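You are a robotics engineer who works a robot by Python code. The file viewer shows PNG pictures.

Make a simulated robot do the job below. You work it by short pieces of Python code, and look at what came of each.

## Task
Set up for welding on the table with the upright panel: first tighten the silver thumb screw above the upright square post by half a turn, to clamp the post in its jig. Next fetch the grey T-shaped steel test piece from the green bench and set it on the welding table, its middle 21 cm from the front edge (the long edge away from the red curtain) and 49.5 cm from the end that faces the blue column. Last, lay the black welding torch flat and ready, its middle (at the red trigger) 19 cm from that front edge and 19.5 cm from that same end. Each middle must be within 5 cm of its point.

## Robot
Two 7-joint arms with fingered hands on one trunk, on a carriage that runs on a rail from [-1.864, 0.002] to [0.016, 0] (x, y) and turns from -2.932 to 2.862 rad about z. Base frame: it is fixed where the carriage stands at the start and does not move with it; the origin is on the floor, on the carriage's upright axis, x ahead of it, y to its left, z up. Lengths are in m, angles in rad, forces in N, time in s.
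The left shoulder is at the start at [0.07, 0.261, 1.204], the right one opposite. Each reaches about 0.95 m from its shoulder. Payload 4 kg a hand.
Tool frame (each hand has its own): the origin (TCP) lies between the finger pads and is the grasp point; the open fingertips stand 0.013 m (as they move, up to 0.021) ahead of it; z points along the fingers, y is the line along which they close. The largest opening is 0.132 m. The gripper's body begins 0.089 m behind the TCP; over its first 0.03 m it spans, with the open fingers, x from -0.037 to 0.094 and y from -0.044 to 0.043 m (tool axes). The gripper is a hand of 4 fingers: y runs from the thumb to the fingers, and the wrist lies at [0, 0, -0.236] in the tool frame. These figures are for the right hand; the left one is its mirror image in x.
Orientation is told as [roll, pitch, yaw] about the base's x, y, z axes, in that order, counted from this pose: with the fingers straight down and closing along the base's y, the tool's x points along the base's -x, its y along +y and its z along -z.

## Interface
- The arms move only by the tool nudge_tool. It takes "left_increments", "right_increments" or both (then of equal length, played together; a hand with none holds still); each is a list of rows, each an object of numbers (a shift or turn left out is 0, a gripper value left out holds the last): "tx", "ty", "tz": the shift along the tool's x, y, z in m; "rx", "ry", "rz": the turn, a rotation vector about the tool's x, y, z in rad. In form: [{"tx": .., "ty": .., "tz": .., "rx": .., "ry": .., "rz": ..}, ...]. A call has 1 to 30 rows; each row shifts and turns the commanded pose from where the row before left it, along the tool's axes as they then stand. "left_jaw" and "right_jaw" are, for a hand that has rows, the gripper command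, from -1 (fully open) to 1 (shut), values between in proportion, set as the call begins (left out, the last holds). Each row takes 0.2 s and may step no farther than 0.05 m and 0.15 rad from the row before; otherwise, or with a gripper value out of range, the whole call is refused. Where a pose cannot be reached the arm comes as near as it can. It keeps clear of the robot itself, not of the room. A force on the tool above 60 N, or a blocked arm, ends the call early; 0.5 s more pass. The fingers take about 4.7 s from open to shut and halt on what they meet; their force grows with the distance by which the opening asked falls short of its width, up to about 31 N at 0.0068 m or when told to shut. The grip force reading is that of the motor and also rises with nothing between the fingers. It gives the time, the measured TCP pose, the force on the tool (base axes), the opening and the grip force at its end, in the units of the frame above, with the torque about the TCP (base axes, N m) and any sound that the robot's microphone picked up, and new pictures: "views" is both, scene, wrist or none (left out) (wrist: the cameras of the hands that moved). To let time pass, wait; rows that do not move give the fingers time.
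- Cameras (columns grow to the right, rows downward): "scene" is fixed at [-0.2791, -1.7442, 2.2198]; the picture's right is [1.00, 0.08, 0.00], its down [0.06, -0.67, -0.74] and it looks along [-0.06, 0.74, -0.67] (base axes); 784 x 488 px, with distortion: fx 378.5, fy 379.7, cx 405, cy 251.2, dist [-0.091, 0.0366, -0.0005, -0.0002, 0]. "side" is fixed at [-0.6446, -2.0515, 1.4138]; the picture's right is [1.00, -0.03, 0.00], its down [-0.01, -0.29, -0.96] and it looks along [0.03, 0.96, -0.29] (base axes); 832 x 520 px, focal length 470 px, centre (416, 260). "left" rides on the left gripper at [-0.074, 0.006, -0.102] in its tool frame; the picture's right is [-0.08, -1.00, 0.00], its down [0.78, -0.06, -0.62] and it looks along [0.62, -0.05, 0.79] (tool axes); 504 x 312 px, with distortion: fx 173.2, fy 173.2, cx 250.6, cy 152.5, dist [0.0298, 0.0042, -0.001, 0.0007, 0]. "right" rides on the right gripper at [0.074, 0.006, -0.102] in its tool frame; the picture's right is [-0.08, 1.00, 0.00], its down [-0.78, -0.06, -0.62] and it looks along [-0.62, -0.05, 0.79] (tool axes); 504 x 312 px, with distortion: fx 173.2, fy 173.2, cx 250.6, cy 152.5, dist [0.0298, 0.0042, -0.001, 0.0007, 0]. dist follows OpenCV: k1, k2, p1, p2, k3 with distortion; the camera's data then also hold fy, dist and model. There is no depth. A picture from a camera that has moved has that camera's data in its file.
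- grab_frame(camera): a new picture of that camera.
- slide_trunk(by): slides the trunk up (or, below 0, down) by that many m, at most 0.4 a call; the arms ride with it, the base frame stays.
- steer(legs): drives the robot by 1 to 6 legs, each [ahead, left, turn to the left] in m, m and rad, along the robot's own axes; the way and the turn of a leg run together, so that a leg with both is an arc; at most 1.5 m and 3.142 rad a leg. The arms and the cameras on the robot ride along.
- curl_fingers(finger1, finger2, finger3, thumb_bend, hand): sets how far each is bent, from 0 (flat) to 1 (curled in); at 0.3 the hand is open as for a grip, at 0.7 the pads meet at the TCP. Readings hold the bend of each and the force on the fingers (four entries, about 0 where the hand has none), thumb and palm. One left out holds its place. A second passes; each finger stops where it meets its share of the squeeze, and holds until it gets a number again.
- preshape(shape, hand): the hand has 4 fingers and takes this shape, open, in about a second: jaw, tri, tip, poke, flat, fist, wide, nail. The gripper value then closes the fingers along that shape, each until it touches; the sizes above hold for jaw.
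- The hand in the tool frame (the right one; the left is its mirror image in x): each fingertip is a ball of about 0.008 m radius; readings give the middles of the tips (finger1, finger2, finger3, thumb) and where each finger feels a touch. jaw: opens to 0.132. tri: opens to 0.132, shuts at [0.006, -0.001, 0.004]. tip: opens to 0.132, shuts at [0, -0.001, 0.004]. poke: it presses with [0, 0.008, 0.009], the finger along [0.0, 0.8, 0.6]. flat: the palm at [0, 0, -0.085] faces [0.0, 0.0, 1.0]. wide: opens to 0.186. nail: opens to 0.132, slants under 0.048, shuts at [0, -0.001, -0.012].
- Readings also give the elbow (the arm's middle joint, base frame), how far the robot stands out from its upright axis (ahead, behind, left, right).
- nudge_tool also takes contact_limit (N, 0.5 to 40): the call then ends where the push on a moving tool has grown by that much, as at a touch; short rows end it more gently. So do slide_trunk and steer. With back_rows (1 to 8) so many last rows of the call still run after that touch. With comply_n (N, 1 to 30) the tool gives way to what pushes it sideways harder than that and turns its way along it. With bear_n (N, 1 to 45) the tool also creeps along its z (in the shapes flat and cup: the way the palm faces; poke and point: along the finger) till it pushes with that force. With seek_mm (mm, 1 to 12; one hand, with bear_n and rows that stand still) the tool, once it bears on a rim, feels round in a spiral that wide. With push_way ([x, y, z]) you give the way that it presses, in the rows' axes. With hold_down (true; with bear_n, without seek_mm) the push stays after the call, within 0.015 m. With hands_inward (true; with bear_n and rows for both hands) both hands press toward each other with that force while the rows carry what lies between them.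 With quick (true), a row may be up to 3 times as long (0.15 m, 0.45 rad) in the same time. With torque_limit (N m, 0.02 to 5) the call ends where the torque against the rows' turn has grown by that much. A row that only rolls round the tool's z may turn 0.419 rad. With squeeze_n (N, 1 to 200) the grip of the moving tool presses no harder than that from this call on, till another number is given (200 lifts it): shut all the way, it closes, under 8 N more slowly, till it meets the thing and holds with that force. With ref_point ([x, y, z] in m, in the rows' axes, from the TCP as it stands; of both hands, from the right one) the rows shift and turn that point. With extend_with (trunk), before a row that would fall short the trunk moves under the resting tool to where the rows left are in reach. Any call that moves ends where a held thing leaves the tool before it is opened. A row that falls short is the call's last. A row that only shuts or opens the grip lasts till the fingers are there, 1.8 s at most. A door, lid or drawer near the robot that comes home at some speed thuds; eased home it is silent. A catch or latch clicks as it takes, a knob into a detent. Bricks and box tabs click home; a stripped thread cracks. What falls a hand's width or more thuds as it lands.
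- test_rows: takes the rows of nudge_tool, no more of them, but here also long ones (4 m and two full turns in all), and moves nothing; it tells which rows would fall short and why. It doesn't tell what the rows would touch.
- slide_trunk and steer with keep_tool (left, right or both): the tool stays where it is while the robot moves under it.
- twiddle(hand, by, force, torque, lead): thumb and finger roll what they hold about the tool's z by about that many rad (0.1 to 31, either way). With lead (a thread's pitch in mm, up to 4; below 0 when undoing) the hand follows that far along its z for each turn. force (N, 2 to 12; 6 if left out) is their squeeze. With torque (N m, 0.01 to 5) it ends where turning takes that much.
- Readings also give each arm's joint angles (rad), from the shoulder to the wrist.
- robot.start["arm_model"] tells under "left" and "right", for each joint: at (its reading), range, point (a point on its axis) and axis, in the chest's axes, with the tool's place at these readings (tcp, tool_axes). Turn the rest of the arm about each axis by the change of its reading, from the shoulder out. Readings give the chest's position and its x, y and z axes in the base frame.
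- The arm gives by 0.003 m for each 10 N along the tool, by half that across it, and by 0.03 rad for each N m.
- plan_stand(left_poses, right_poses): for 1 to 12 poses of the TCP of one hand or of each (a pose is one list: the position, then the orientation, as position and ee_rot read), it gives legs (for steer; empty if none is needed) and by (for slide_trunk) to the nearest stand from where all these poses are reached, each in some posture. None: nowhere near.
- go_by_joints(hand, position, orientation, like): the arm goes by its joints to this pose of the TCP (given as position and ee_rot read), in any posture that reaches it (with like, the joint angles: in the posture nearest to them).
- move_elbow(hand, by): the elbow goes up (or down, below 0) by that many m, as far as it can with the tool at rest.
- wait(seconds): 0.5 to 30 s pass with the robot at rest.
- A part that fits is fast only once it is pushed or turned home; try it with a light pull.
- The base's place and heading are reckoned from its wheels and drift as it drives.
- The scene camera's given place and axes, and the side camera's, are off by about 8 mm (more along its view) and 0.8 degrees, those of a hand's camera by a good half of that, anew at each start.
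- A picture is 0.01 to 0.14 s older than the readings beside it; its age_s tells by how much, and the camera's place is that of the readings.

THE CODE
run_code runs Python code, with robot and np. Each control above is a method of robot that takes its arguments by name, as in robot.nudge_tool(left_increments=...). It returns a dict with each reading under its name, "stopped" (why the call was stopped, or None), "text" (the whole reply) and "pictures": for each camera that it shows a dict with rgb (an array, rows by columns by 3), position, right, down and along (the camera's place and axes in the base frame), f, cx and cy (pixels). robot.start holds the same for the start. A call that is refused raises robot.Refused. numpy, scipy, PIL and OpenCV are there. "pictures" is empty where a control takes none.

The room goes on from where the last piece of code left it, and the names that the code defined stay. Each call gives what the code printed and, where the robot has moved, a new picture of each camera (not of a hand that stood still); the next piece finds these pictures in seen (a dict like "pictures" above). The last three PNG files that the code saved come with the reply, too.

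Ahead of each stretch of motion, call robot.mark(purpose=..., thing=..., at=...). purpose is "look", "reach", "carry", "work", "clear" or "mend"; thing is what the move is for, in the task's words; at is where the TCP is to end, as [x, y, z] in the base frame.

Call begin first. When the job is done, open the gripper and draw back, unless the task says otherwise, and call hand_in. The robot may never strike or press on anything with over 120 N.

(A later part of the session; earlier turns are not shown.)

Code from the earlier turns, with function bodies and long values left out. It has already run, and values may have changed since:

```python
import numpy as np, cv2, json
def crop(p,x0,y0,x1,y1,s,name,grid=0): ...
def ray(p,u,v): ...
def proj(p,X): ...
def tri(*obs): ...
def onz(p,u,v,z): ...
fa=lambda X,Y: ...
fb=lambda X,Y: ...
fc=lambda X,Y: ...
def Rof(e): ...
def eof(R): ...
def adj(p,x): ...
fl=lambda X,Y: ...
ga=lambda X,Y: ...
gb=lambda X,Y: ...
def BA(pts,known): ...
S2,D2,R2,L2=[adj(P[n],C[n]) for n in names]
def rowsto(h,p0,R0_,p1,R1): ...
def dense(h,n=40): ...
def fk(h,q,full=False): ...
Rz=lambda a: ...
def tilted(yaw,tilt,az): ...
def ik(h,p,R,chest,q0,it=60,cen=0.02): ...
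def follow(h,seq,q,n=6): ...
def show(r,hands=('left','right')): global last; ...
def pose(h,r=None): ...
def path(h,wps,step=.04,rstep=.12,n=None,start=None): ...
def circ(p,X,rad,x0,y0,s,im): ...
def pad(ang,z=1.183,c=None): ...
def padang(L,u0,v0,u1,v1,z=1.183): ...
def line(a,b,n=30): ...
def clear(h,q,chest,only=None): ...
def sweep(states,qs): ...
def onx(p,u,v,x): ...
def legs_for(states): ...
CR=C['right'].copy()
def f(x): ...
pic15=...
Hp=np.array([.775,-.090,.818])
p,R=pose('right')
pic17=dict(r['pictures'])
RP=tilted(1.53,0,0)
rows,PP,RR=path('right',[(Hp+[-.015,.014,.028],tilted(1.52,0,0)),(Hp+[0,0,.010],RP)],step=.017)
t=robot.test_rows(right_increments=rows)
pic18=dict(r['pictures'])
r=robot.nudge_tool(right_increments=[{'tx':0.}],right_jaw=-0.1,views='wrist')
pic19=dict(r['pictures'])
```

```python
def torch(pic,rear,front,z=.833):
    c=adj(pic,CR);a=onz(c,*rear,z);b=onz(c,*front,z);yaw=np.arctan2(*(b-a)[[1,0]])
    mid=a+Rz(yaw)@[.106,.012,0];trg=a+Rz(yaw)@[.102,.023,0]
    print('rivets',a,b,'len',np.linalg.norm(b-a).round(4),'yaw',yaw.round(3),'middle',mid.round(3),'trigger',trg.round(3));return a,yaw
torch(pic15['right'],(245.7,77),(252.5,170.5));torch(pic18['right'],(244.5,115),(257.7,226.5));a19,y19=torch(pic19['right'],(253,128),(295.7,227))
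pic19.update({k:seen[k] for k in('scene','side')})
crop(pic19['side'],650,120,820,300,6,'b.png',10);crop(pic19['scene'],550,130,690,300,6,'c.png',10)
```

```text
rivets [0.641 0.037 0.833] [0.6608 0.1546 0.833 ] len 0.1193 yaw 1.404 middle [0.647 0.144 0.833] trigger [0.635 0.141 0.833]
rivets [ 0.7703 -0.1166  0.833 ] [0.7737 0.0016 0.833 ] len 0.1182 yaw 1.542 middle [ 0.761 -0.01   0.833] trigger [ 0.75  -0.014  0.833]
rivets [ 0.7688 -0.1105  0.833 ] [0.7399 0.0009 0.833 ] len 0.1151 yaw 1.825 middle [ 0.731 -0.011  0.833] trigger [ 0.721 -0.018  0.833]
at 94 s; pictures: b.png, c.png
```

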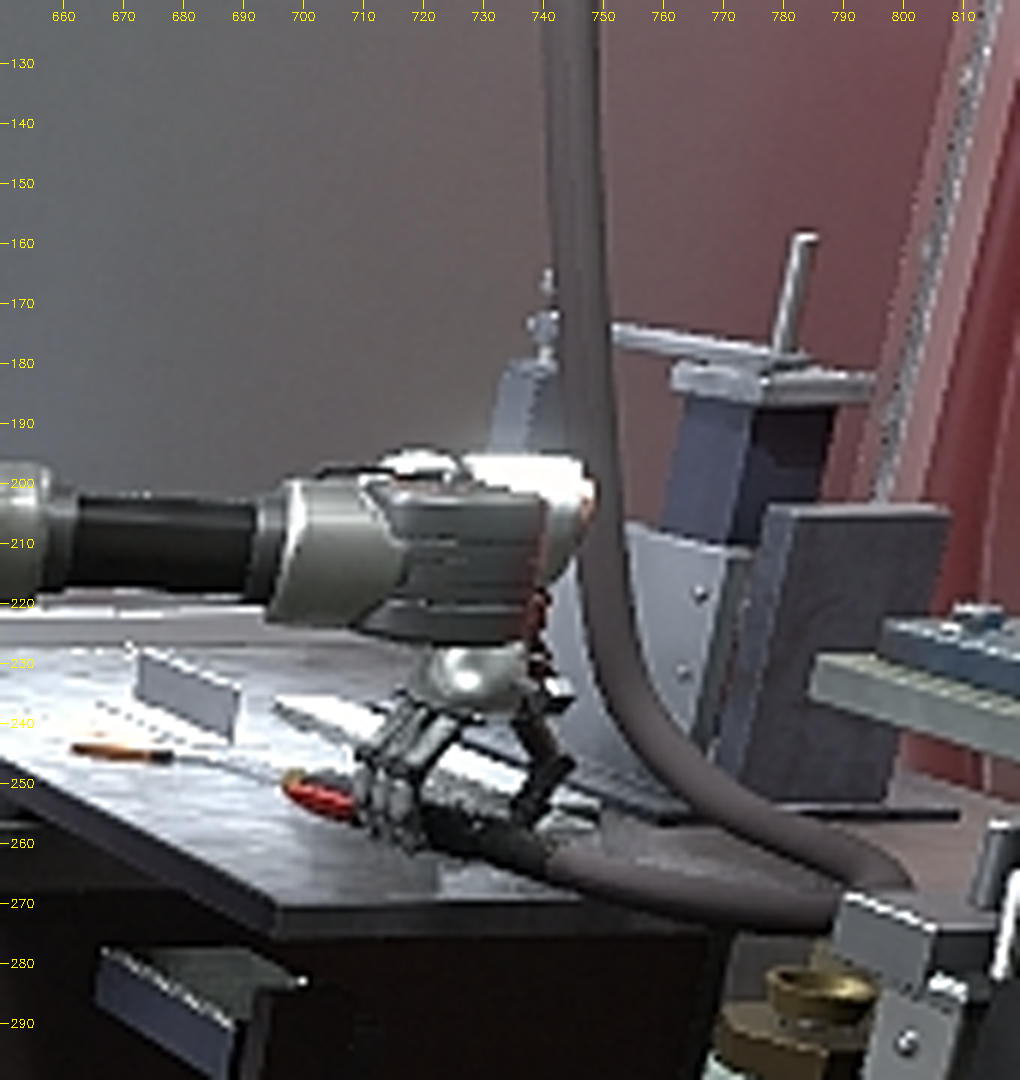

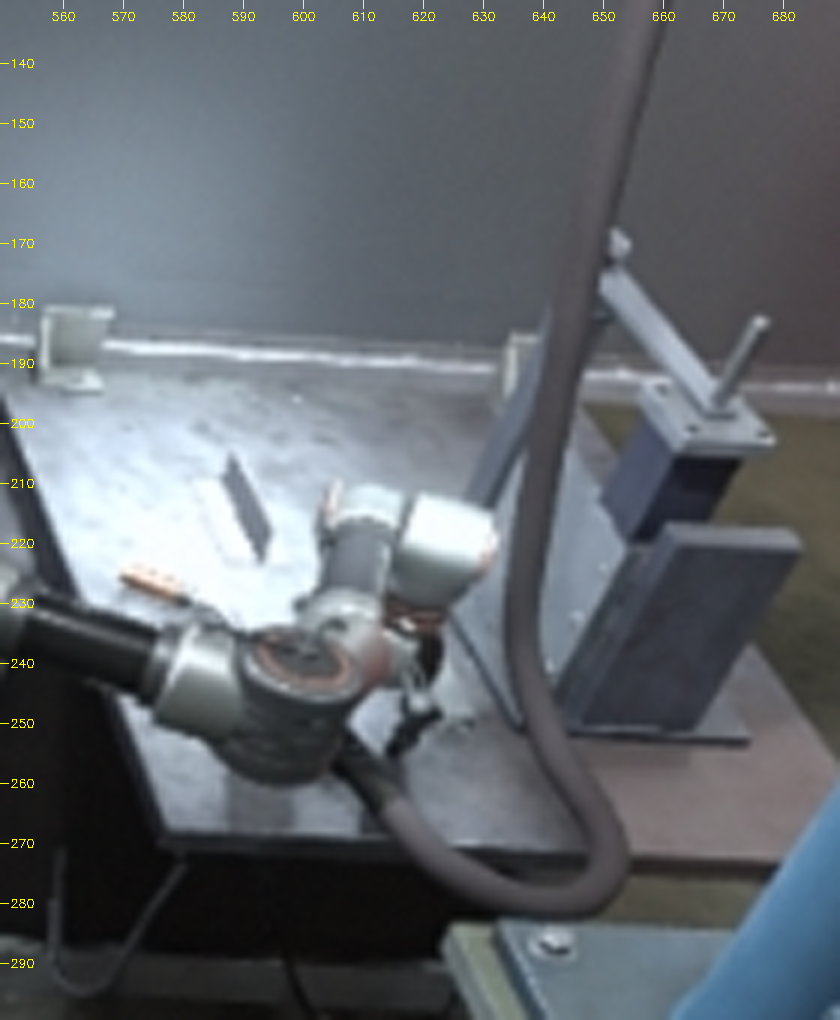

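```python
def trace(hs,hd):
    HD=dense(hd);out=[]
    for u,v in hs:
        o,d=ray(S2,u,v);ts=np.linspace(1.9,2.7,900);X=o+ts[:,None]*d
        e1=np.linalg.norm(proj(D2,X)[:,None]-HD[None],axis=2).min(1)
        idx=[i for i in range(1,899) if e1[i]<.6 and e1[i]==e1[max(0,i-15):i+15].min()]
        print((u,v),[X[i].round(3).tolist() for i in idx])
trace([(613,263),(622,273),(638,279),(651,272),(647,263),(641,253),(637,242),(636.5,230),(638.5,215),(642,195),(647,172),(655,135)],
      [(741,263),(760,269),(785,271.5),(798,269),(793,262),(775,256),(760,247),(752,233),(749.5,215),(747.5,195),(746,170),(744.5,125)])
print()
trace([(612,263),(618,275),(635,283),(649,274),(646,262),(642.5,250),(641,235),(642,220),(645,195),(649,172)],
      [(738,264),(760,271),(785,273),(799,269),(788,261),(775,252),(763,238),(757,218),(754.5,195),(752,165),(749,120)])
```

```text
(613, 263) [[0.63, -0.394, 1.015]]
(622, 273) [[0.718, -0.367, 0.928], [0.807, -0.245, 0.813]]
(638, 279) [[0.824, -0.357, 0.883], [0.882, -0.283, 0.812]]
(651, 272) [[0.969, -0.234, 0.822], [1.0, -0.196, 0.788]]
(647, 263) [[0.97, -0.169, 0.829], [1.049, -0.069, 0.741]]
(641, 253) [[0.961, -0.096, 0.837]]
(637, 242) [[0.951, -0.032, 0.865]]
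(636.5, 230) [[0.941, 0.009, 0.92]]
(638.5, 215) [[0.915, 0.018, 1.018]]
(642, 195) [[0.884, 0.023, 1.145]]
(647, 172) [[0.864, 0.041, 1.274]]
(655, 135) []

(612, 263) [[0.782, -0.16, 0.806]]
(618, 275) [[0.648, -0.445, 0.987], [0.776, -0.266, 0.817]]
(635, 283) [[0.787, -0.399, 0.895], [0.848, -0.322, 0.818]]
(649, 274) [[0.948, -0.255, 0.826], [0.979, -0.217, 0.791]]
(646, 262) [[0.958, -0.173, 0.839], [1.06, -0.043, 0.726]]
(642.5, 250) [[0.953, -0.105, 0.867]]
(641, 235) [[0.945, -0.042, 0.925]]
(642, 220) [[0.923, -0.019, 1.011]]
(645, 195) [[0.86, -0.037, 1.183]]
(649, 172) [[0.827, -0.032, 1.313]]
at 94 s; pictures: none, as the robot has not moved
```

```python
pm=np.array([.760,-.085,.8185]);Rm=tilted(1.92,0,0)
robot.mark(purpose='mend',thing='black welding torch',at=pm.tolist())
rows,PP,RR=path('right',[(pm,Rm)],step=.01,rstep=.07)
print(robot.test_rows(right_increments=rows)['text'])
r=robot.nudge_tool(right_increments=rows,views='both');show(r,['right'])
pic20=dict(r['pictures']);pic20['side']=robot.grab_frame(camera='side')['pictures']['side']
crop(pic20['right'],130,30,370,260,4,'a.png',10);crop(pic20['side'],650,120,820,300,6,'b.png',10);crop(pic20['scene'],550,130,690,300,6,'c.png',10)
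```

```text
every row is in reach
right fingertips at the last pose, as now bent (base frame): [[0.727, -0.121, 0.812], [0.719, -0.1, 0.811], [0.71, -0.079, 0.812], [0.803, -0.069, 0.814]]
t 95.3 stopped None base [0.0099, -0.0027, 0.605] chest [0.0079, 0.0007, 1.0681]
right {'position': [0.7603, -0.0852, 0.8161], 'ee_rot': [-0.002, 0.001, 1.918], 'force': [-0.8, -0.1, -0.1], 'wrist_torque': [-0.03, 0.01, 0.03], 'finger_gap': 0.0717, 'grasp_force': 0.2, 'finger forces': [0.1, 0.1, 0.1, 0.0, 0.0, 0.1], 'joint angles': [1.566, 1.183, -1.606, 1.744, 1.56, -1.532, -2.321], 'elbow': [0.5466, -0.3509, 1.0649]}
at 95 s; pictures: scene, right, side, a.png, b.png, c.png
```

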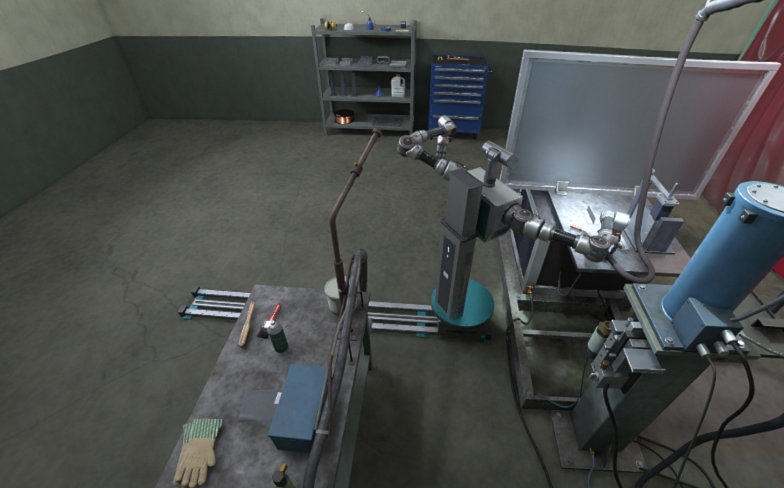

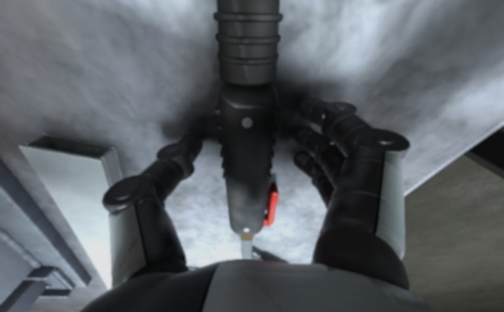

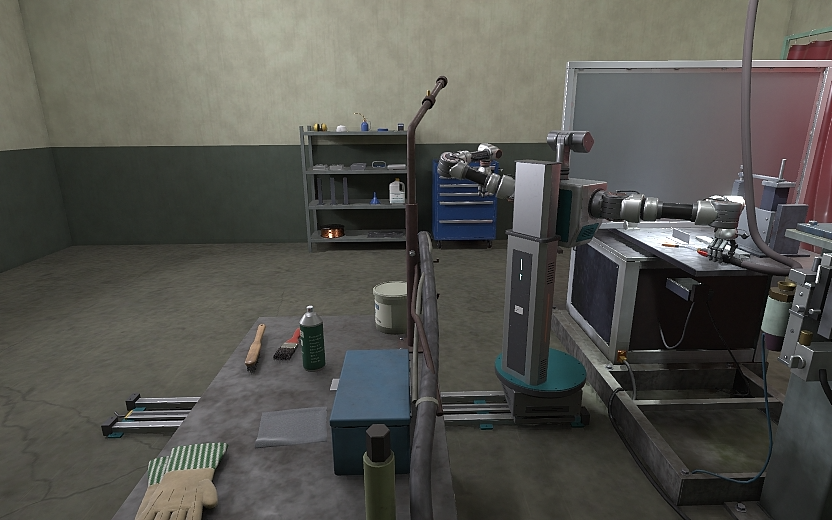

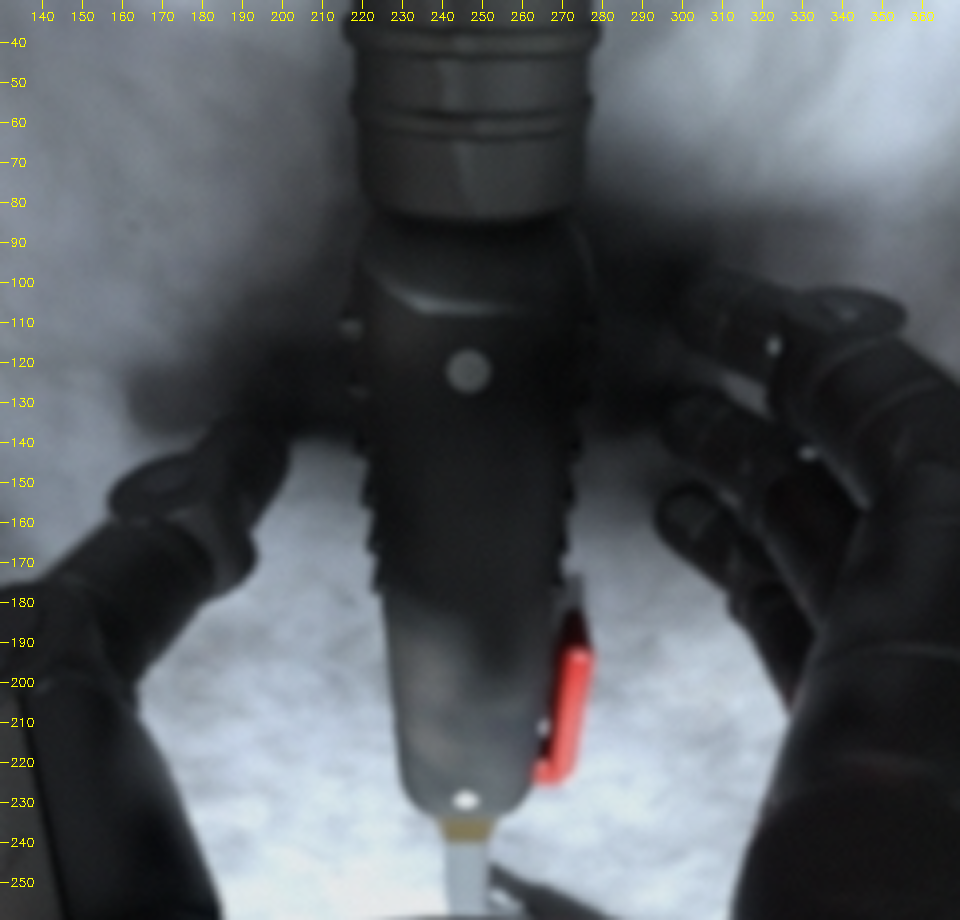

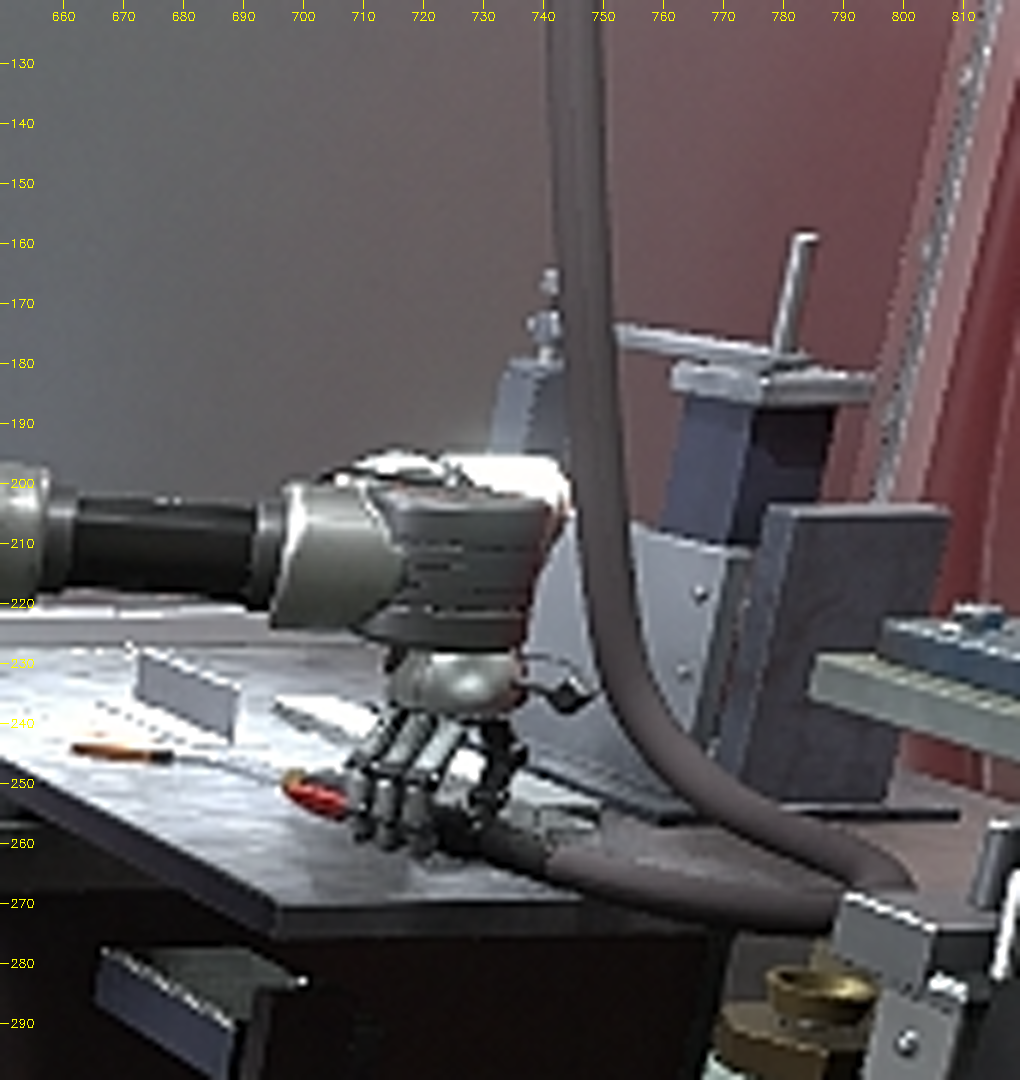

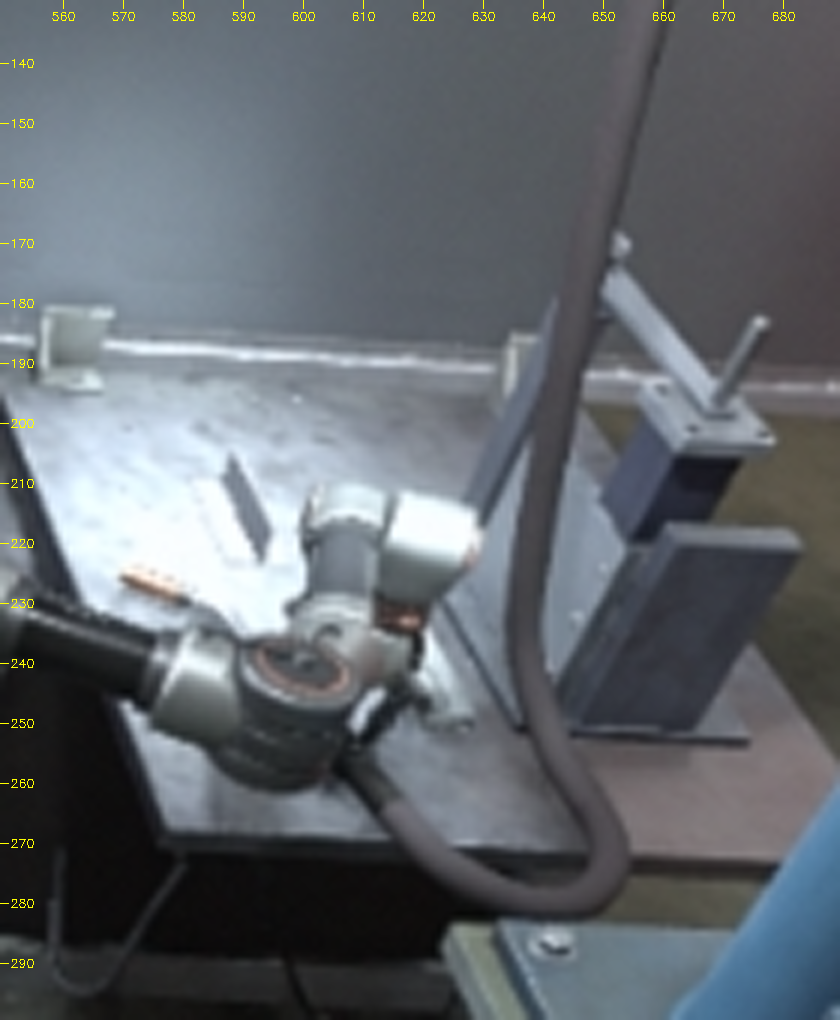

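```python
torch(pic20['right'],(246.5,122),(246,229.5))
print('strip corner',onz(adj(pic20['right'],CR),104,157,.819),onz(adj(pic20['right'],CR),115,148,.799))
pn=np.array([.813,-.083,.8175])
robot.mark(purpose='mend',thing='black welding torch',at=pn.tolist())
r=robot.nudge_tool(right_increments=[{'tz':-.0015}],right_jaw=1);show(r,['right'])
if r['right_grasp_force']>20:
    p,R=pose('right')
    rows,PP,RR=path('right',[(p+[.008,0,.014],R),(pn+[-.012,0,.016],R),(pn+[0,0,.006],R)],step=.01)
    r=robot.nudge_tool(right_increments=rows);show(r,['right'])
    r=robot.nudge_tool(right_increments=[dict(tz=.002)]*7,contact_limit=max(3.,-r['right_force'][2]+1.5),views='both');show(r,['right'])
    pic21=dict(r['pictures']);pic21['side']=robot.grab_frame(camera='side')['pictures']['side']
    crop(pic21['right'],130,30,370,260,4,'a.png',10);crop(pic21['side'],650,120,830,300,6,'b.png',10);crop(pic21['scene'],550,130,690,300,6,'c.png',10)
```

```text
rivets [ 0.7683 -0.1102  0.833 ] [0.7384 0.0042 0.833 ] len 0.1182 yaw 1.826 middle [ 0.73  -0.011  0.833] trigger [ 0.72  -0.017  0.833]
strip corner [ 0.8624 -0.0445  0.819 ] [ 0.8677 -0.0364  0.799 ]
t 96.0 stopped None base [0.0099, -0.0027, 0.605] chest [0.008, 0.0008, 1.0682]
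right {'position': [0.7613, -0.0846, 0.8192], 'ee_rot': [-0.002, 0.001, 1.918], 'force': [-0.3, 0.1, -0.1], 'wrist_torque': [-0.01, -0.01, -0.02], 'finger_gap': 0.0596, 'grasp_force': 0.0, 'finger forces': [0.0, 0.0, 0.0, 0.1, 0.0, 0.0], 'joint angles': [1.567, 1.183, -1.604, 1.744, 1.562, -1.536, -2.321], 'elbow': [0.5434, -0.3492, 1.0656]}
at 96 s; pictures: scene, right, side
```

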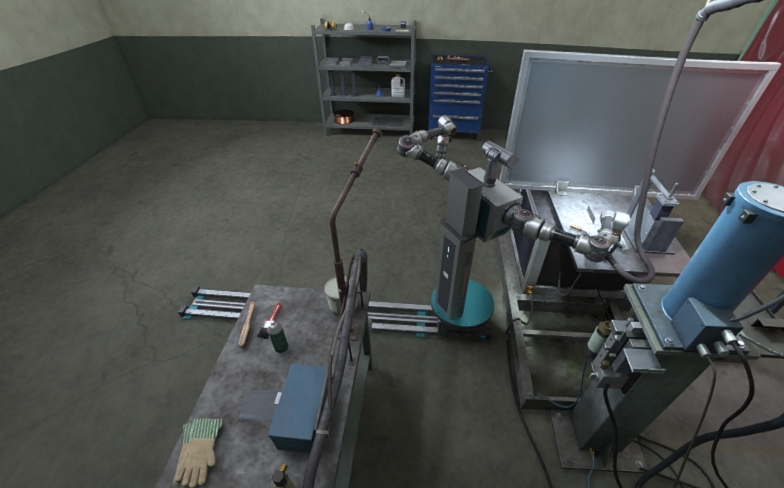

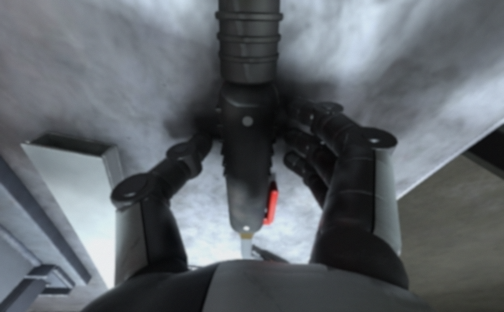

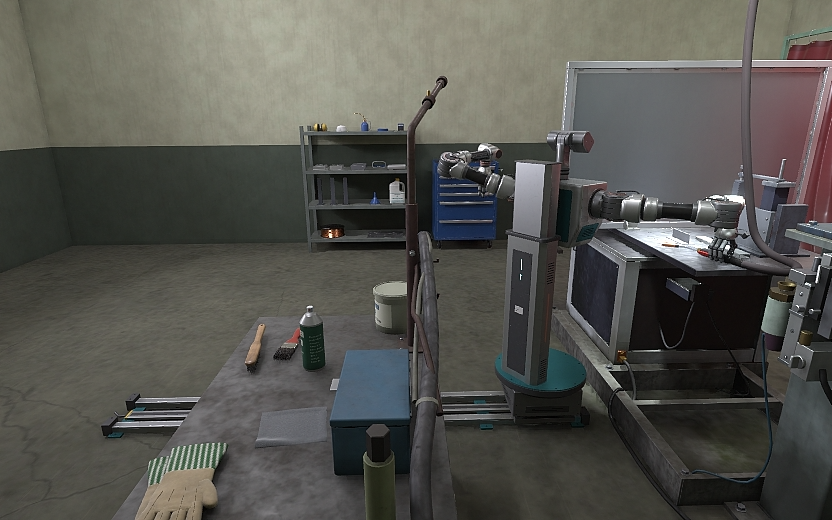

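```python
r=robot.nudge_tool(right_increments=[{'tz':0.}],right_jaw=1);show(r,['right'])
if r['right_grasp_force']<20:
    r=robot.nudge_tool(right_increments=[{'tz':0.}]*3,right_jaw=1);show(r,['right'])
if r['right_grasp_force']>20:
    p,R=pose('right')
    rows,PP,RR=path('right',[(p+[.008,0,.014],R),(pn+[-.012,0,.016],R),(pn+[0,0,.007],R)],step=.01)
    r=robot.nudge_tool(right_increments=rows);show(r,['right'])
    r=robot.nudge_tool(right_increments=[dict(tz=.002)]*7,contact_limit=max(3.,-r['right_force'][2]+1.5),views='both');show(r,['right'])
    pic21=dict(r['pictures']);pic21['side']=robot.grab_frame(camera='side')['pictures']['side']
    crop(pic21['right'],130,30,370,260,4,'a.png',10);crop(pic21['side'],650,120,830,300,6,'b.png',10);crop(pic21['scene'],550,130,690,300,6,'c.png',10)
```

```text
t 97.6 stopped None base [0.0099, -0.0027, 0.605] chest [0.0082, 0.0009, 1.0681]
right {'position': [0.7614, -0.0843, 0.8188], 'ee_rot': [0.0, 0.001, 1.918], 'force': [0.4, 0.5, 0.0], 'wrist_torque': [-0.05, 0.07, 0.03], 'finger_gap': 0.032, 'grasp_force': 31.5, 'finger forces': [8.1, 8.8, 7.9, 0.0, 24.3, 0.0], 'joint angles': [1.567, 1.182, -1.604, 1.744, 1.564, -1.536, -2.321], 'elbow': [0.5434, -0.3492, 1.0656]}
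t 100.6 stopped None base [0.0099, -0.0027, 0.605] chest [0.0074, -0.0006, 1.0676]
right {'position': [0.8119, -0.0819, 0.8251], 'ee_rot': [-0.002, 0.003, 1.92], 'force': [-1.0, 1.3, -7.9], 'wrist_torque': [-0.05, -0.07, 0.09], 'finger_gap': 0.032, 'grasp_force': 30.8, 'finger forces': [9.0, 9.7, 9.4, 0.0, 27.0, 0.0], 'joint angles': [1.592, 1.08, -1.618, 1.506, 1.58, -1.541, -2.459], 'elbow': [0.5599, -0.3215, 1.0721]}
t 102.5 stopped stopped in row 7 (right hand): the force on the tool changed by as much as was asked; the commanded pose now lies on the row's line, as far along as the tool got base [0.0099, -0.0027, 0.605] chest [0.007, -0.0005, 1.0675]
right {'position': [0.8123, -0.083, 0.8183], 'ee_rot': [-0.003, 0.0, 1.922], 'force': [-0.8, -0.3, -4.8], 'wrist_torque': [0.09, -0.02, 0.07], 'finger_gap': 0.0327, 'grasp_force': 31.3, 'finger forces': [9.5, 10.7, 9.8, 0.0, 28.9, 0.0], 'joint angles': [1.576, 1.082, -1.614, 1.504, 1.574, -1.531, -2.461], 'elbow': [0.5596, -0.3166, 1.0667]}
at 102 s; pictures: scene, right, side, a.png, b.png, c.png
```

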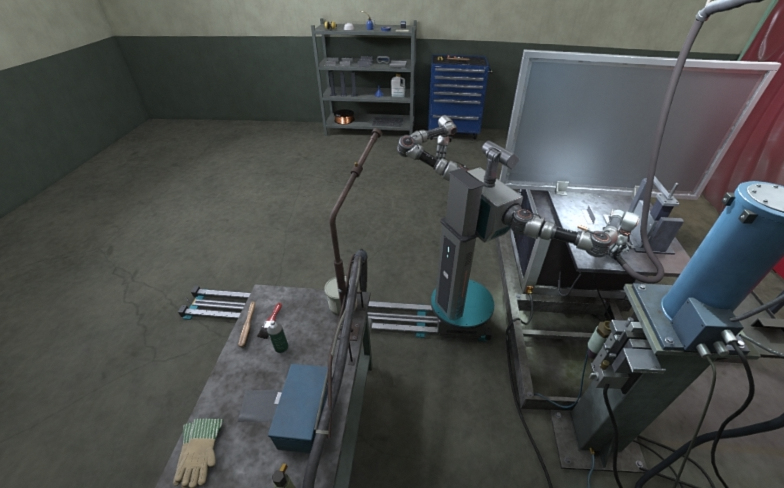

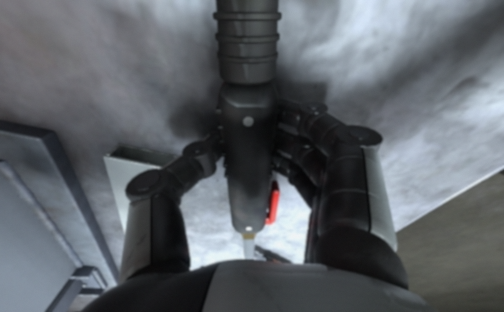

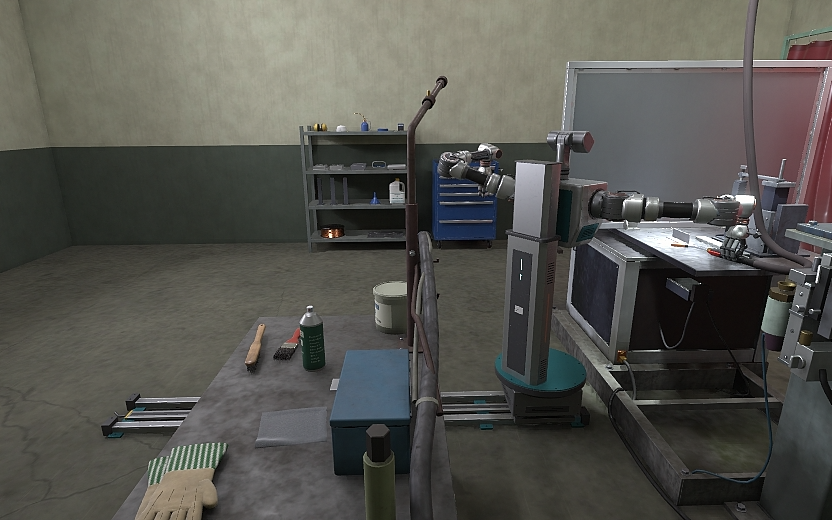

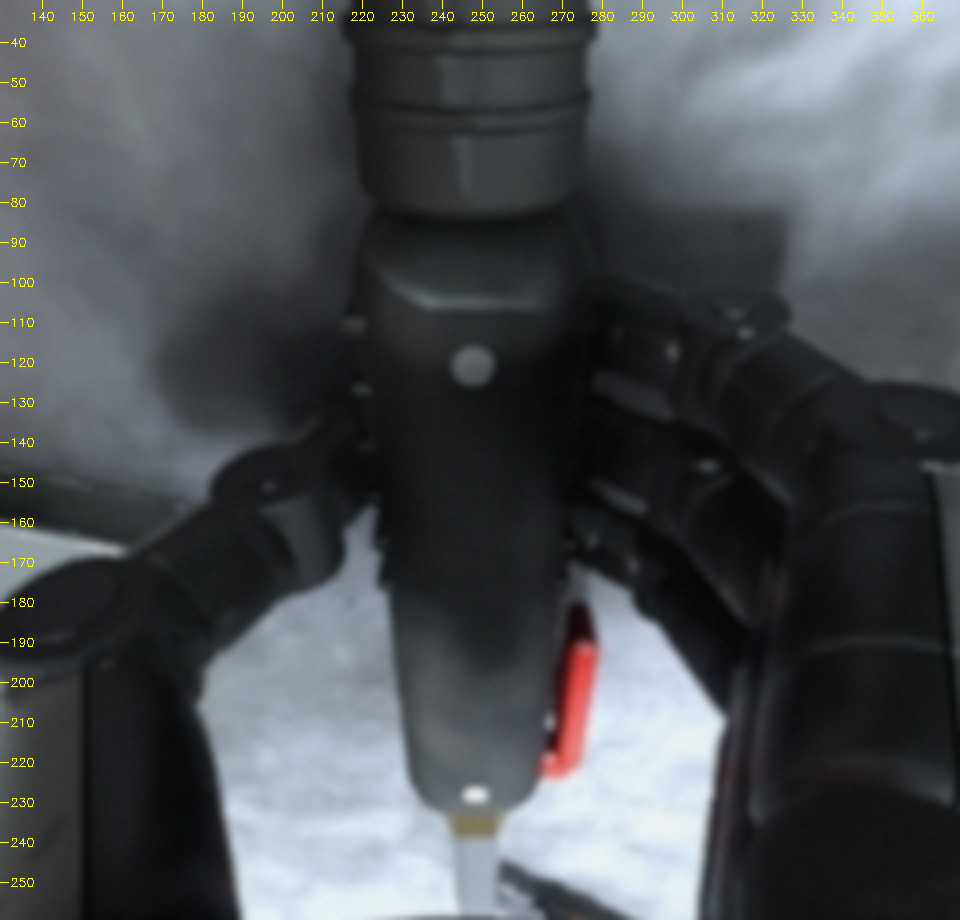

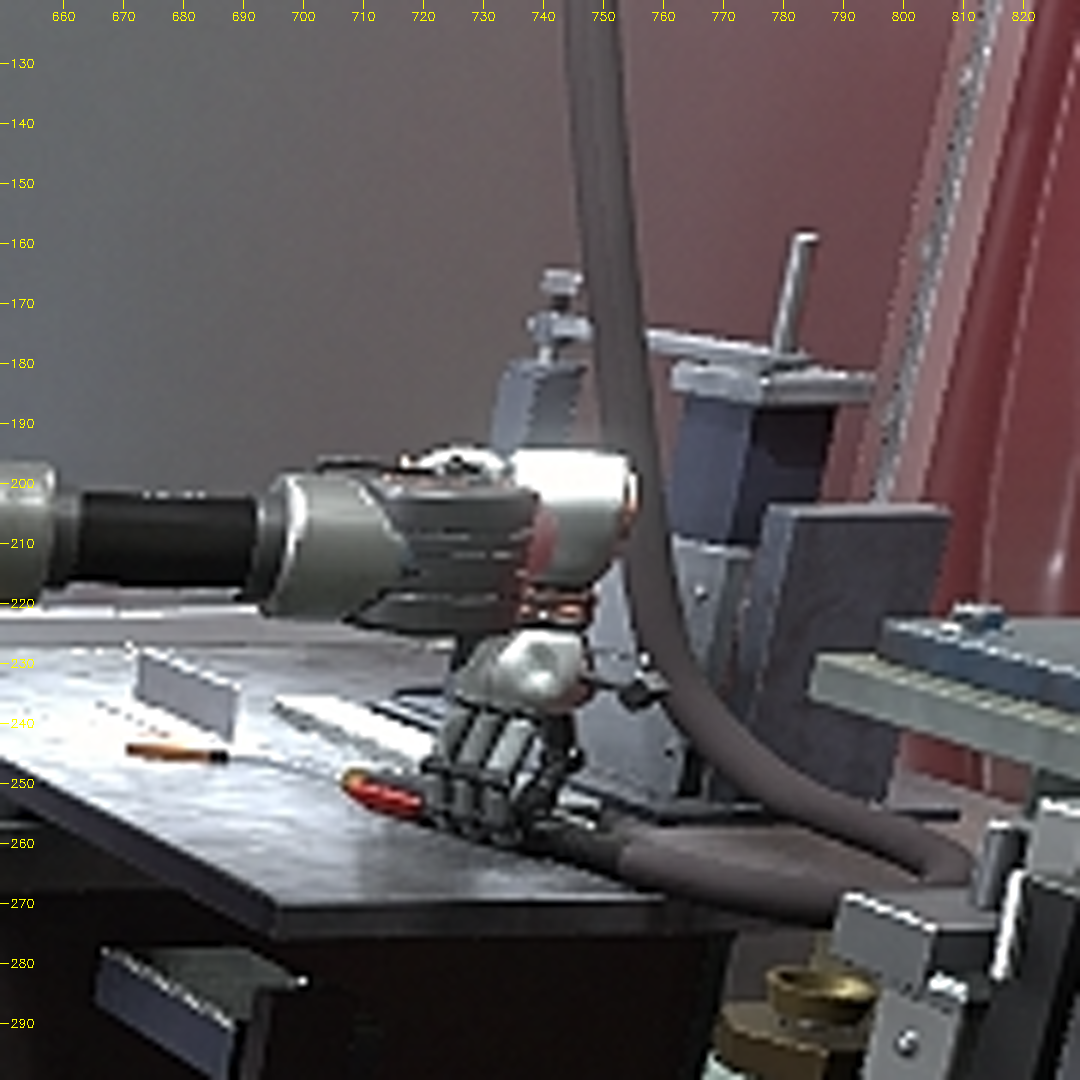

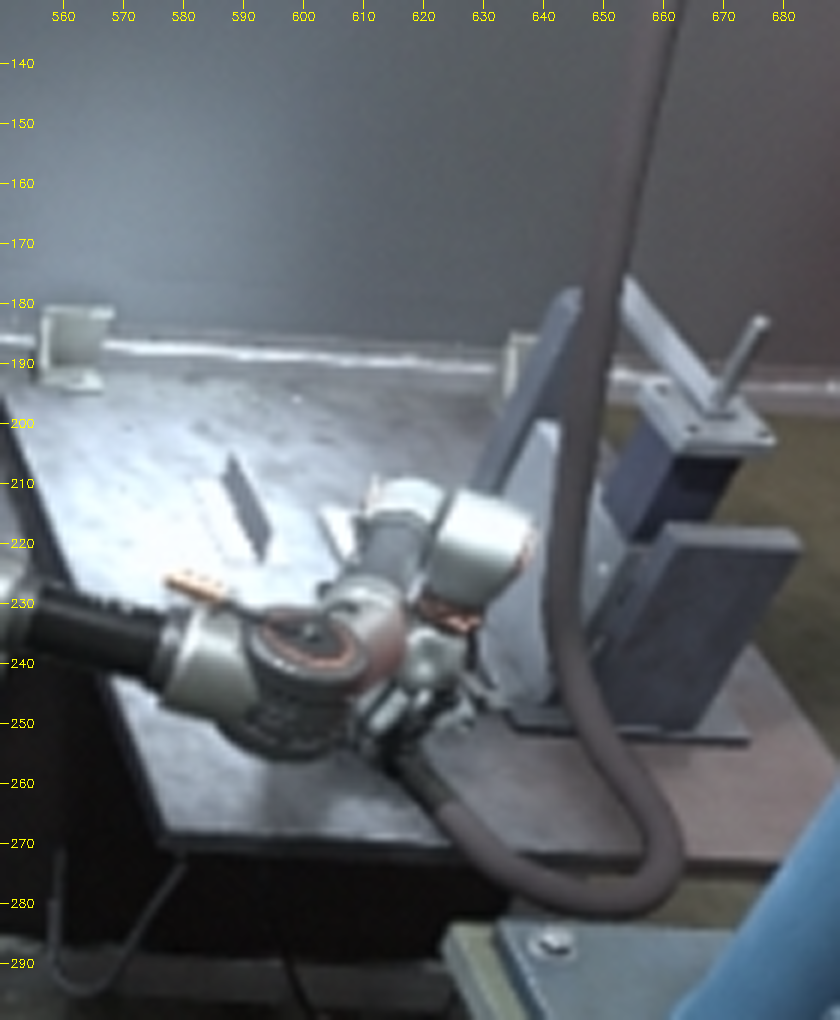

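```python
torch(pic21['right'],(247.7,121),(248.3,228))
robot.mark(purpose='clear',thing='black welding torch',at=[.62,-.06,1.0])
r=robot.nudge_tool(right_increments=[{'tx':0.}],right_jaw=0.05,views='wrist');show(r,['right'])
pic22=dict(r['pictures']);crop(pic22['right'],130,30,370,260,4,'a.png',10)
```

```text
rivets [ 0.8176 -0.1081  0.833 ] [0.7858 0.0064 0.833 ] len 0.1188 yaw 1.842 middle [ 0.778 -0.009  0.833] trigger [ 0.768 -0.016  0.833]
t 104.6 stopped None base [0.0099, -0.0027, 0.605] chest [0.0084, 0.0001, 1.0692]
right {'position': [0.8112, -0.0823, 0.8166], 'ee_rot': [-0.002, 0.0, 1.917], 'force': [-0.3, -0.7, -0.3], 'wrist_torque': [-0.03, -0.01, 0.0], 'finger_gap': 0.0622, 'grasp_force': 0.1, 'finger forces': [0.0, 0.0, 0.0, 0.1, 0.0, 0.0], 'joint angles': [1.574, 1.08, -1.614, 1.503, 1.574, -1.529, -2.459], 'elbow': [0.5571, -0.3158, 1.0649]}
at 105 s; pictures: scene, right, side, a.png
```

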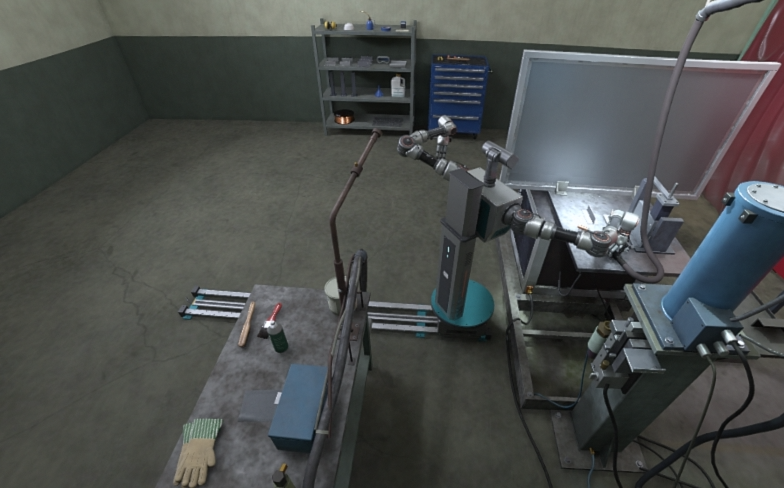

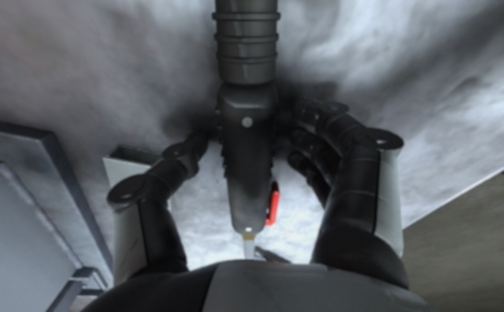

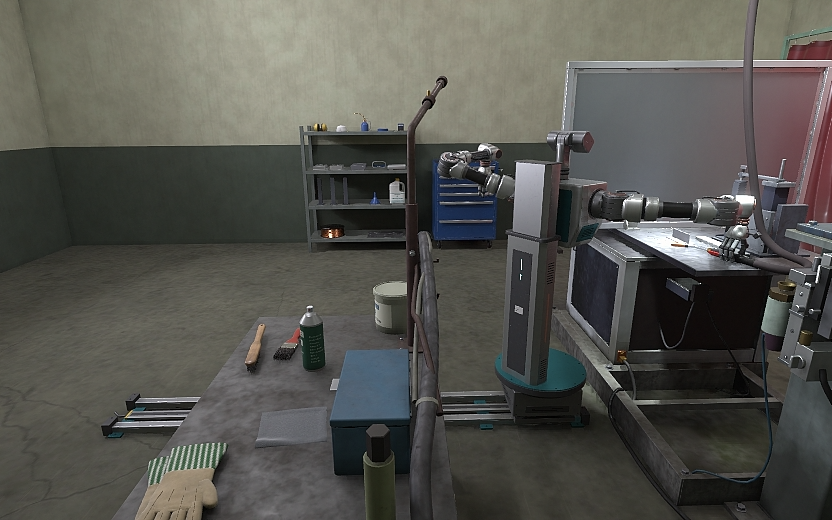

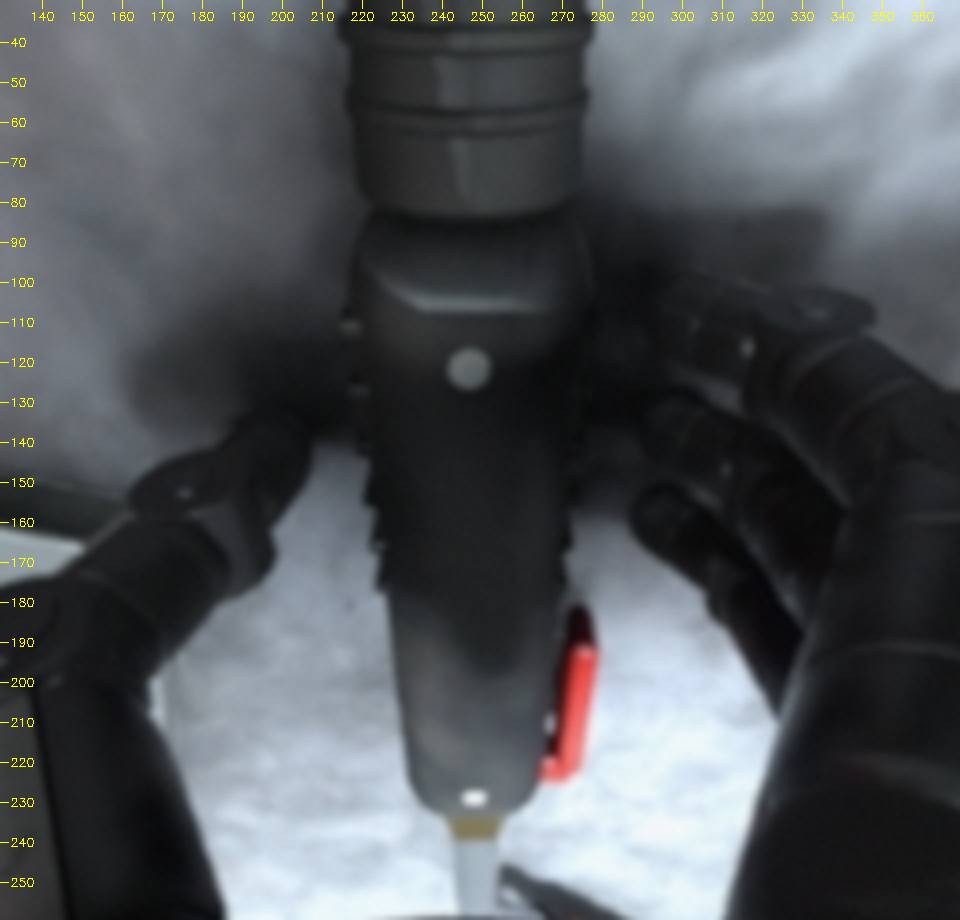

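```python
p,R=pose('right');pe=np.array([.66,-.09,.98])
rows,PP,RR=path('right',[(p+[-.006,0,.055],R),(pe,tilted(1.65,0,0))],step=.025)
t=robot.test_rows(right_increments=rows);print(t['text'],PP[:5].round(3))
if t['text'].startswith('every'):
    robot.mark(purpose='clear',thing='black welding torch',at=pe.tolist())
    r=robot.nudge_tool(right_increments=rows,right_jaw=-1,views='both');show(r)
    pic23=dict(r['pictures']);pic23['side']=robot.grab_frame(camera='side')['pictures']['side']
    crop(pic23['right'],40,0,340,260,4,'a.png',10);crop(pic23['side'],620,140,830,300,5,'b.png',10);crop(pic23['scene'],540,150,690,300,6,'c.png',10)
```

```text
every row is in reach
right fingertips at the last pose, as now bent (base frame): [[0.625, -0.118, 0.976], [0.623, -0.095, 0.976], [0.621, -0.072, 0.976], [0.703, -0.088, 0.978]] [[ 0.811 -0.082  0.817]
 [ 0.811 -0.082  0.825]
 [ 0.81  -0.082  0.843]
 [ 0.807 -0.082  0.866]
 [ 0.8   -0.083  0.886]]
t 107.6 stopped None base [0.0099, -0.0027, 0.605] chest [0.0085, 0.0001, 1.0695]
left {'position': [-0.1961, 0.6415, 1.0139], 'ee_rot': [-0.145, -0.046, 3.045], 'force': [-0.7, 0.6, -0.3], 'wrist_torque': [0.01, -0.02, -0.05], 'finger_gap': 0.1311, 'grasp_force': 0.1, 'finger forces': [0.0, 0.0, 0.0, 0.1, 0.0, 0.0], 'joint angles': [1.131, 2.363, -0.838, 2.292, 1.932, -1.609, -2.222], 'elbow': [-0.4185, 0.3564, 1.1945]}
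right {'position': [0.6627, -0.0921, 0.9805], 'ee_rot': [0.001, 0.0, 1.653], 'force': [0.2, -0.2, 0.2], 'wrist_torque': [-0.01, 0.0, -0.03], 'finger_gap': 0.1313, 'grasp_force': 0.1, 'finger forces': [0.0, 0.0, 0.1, 0.1, 0.1, 0.1], 'joint angles': [1.854, 1.278, -1.452, 2.04, 1.829, -1.876, -1.81], 'elbow': [0.5178, -0.3883, 1.109]}
at 108 s; pictures: scene, right, side, a.png, b.png, c.png
```

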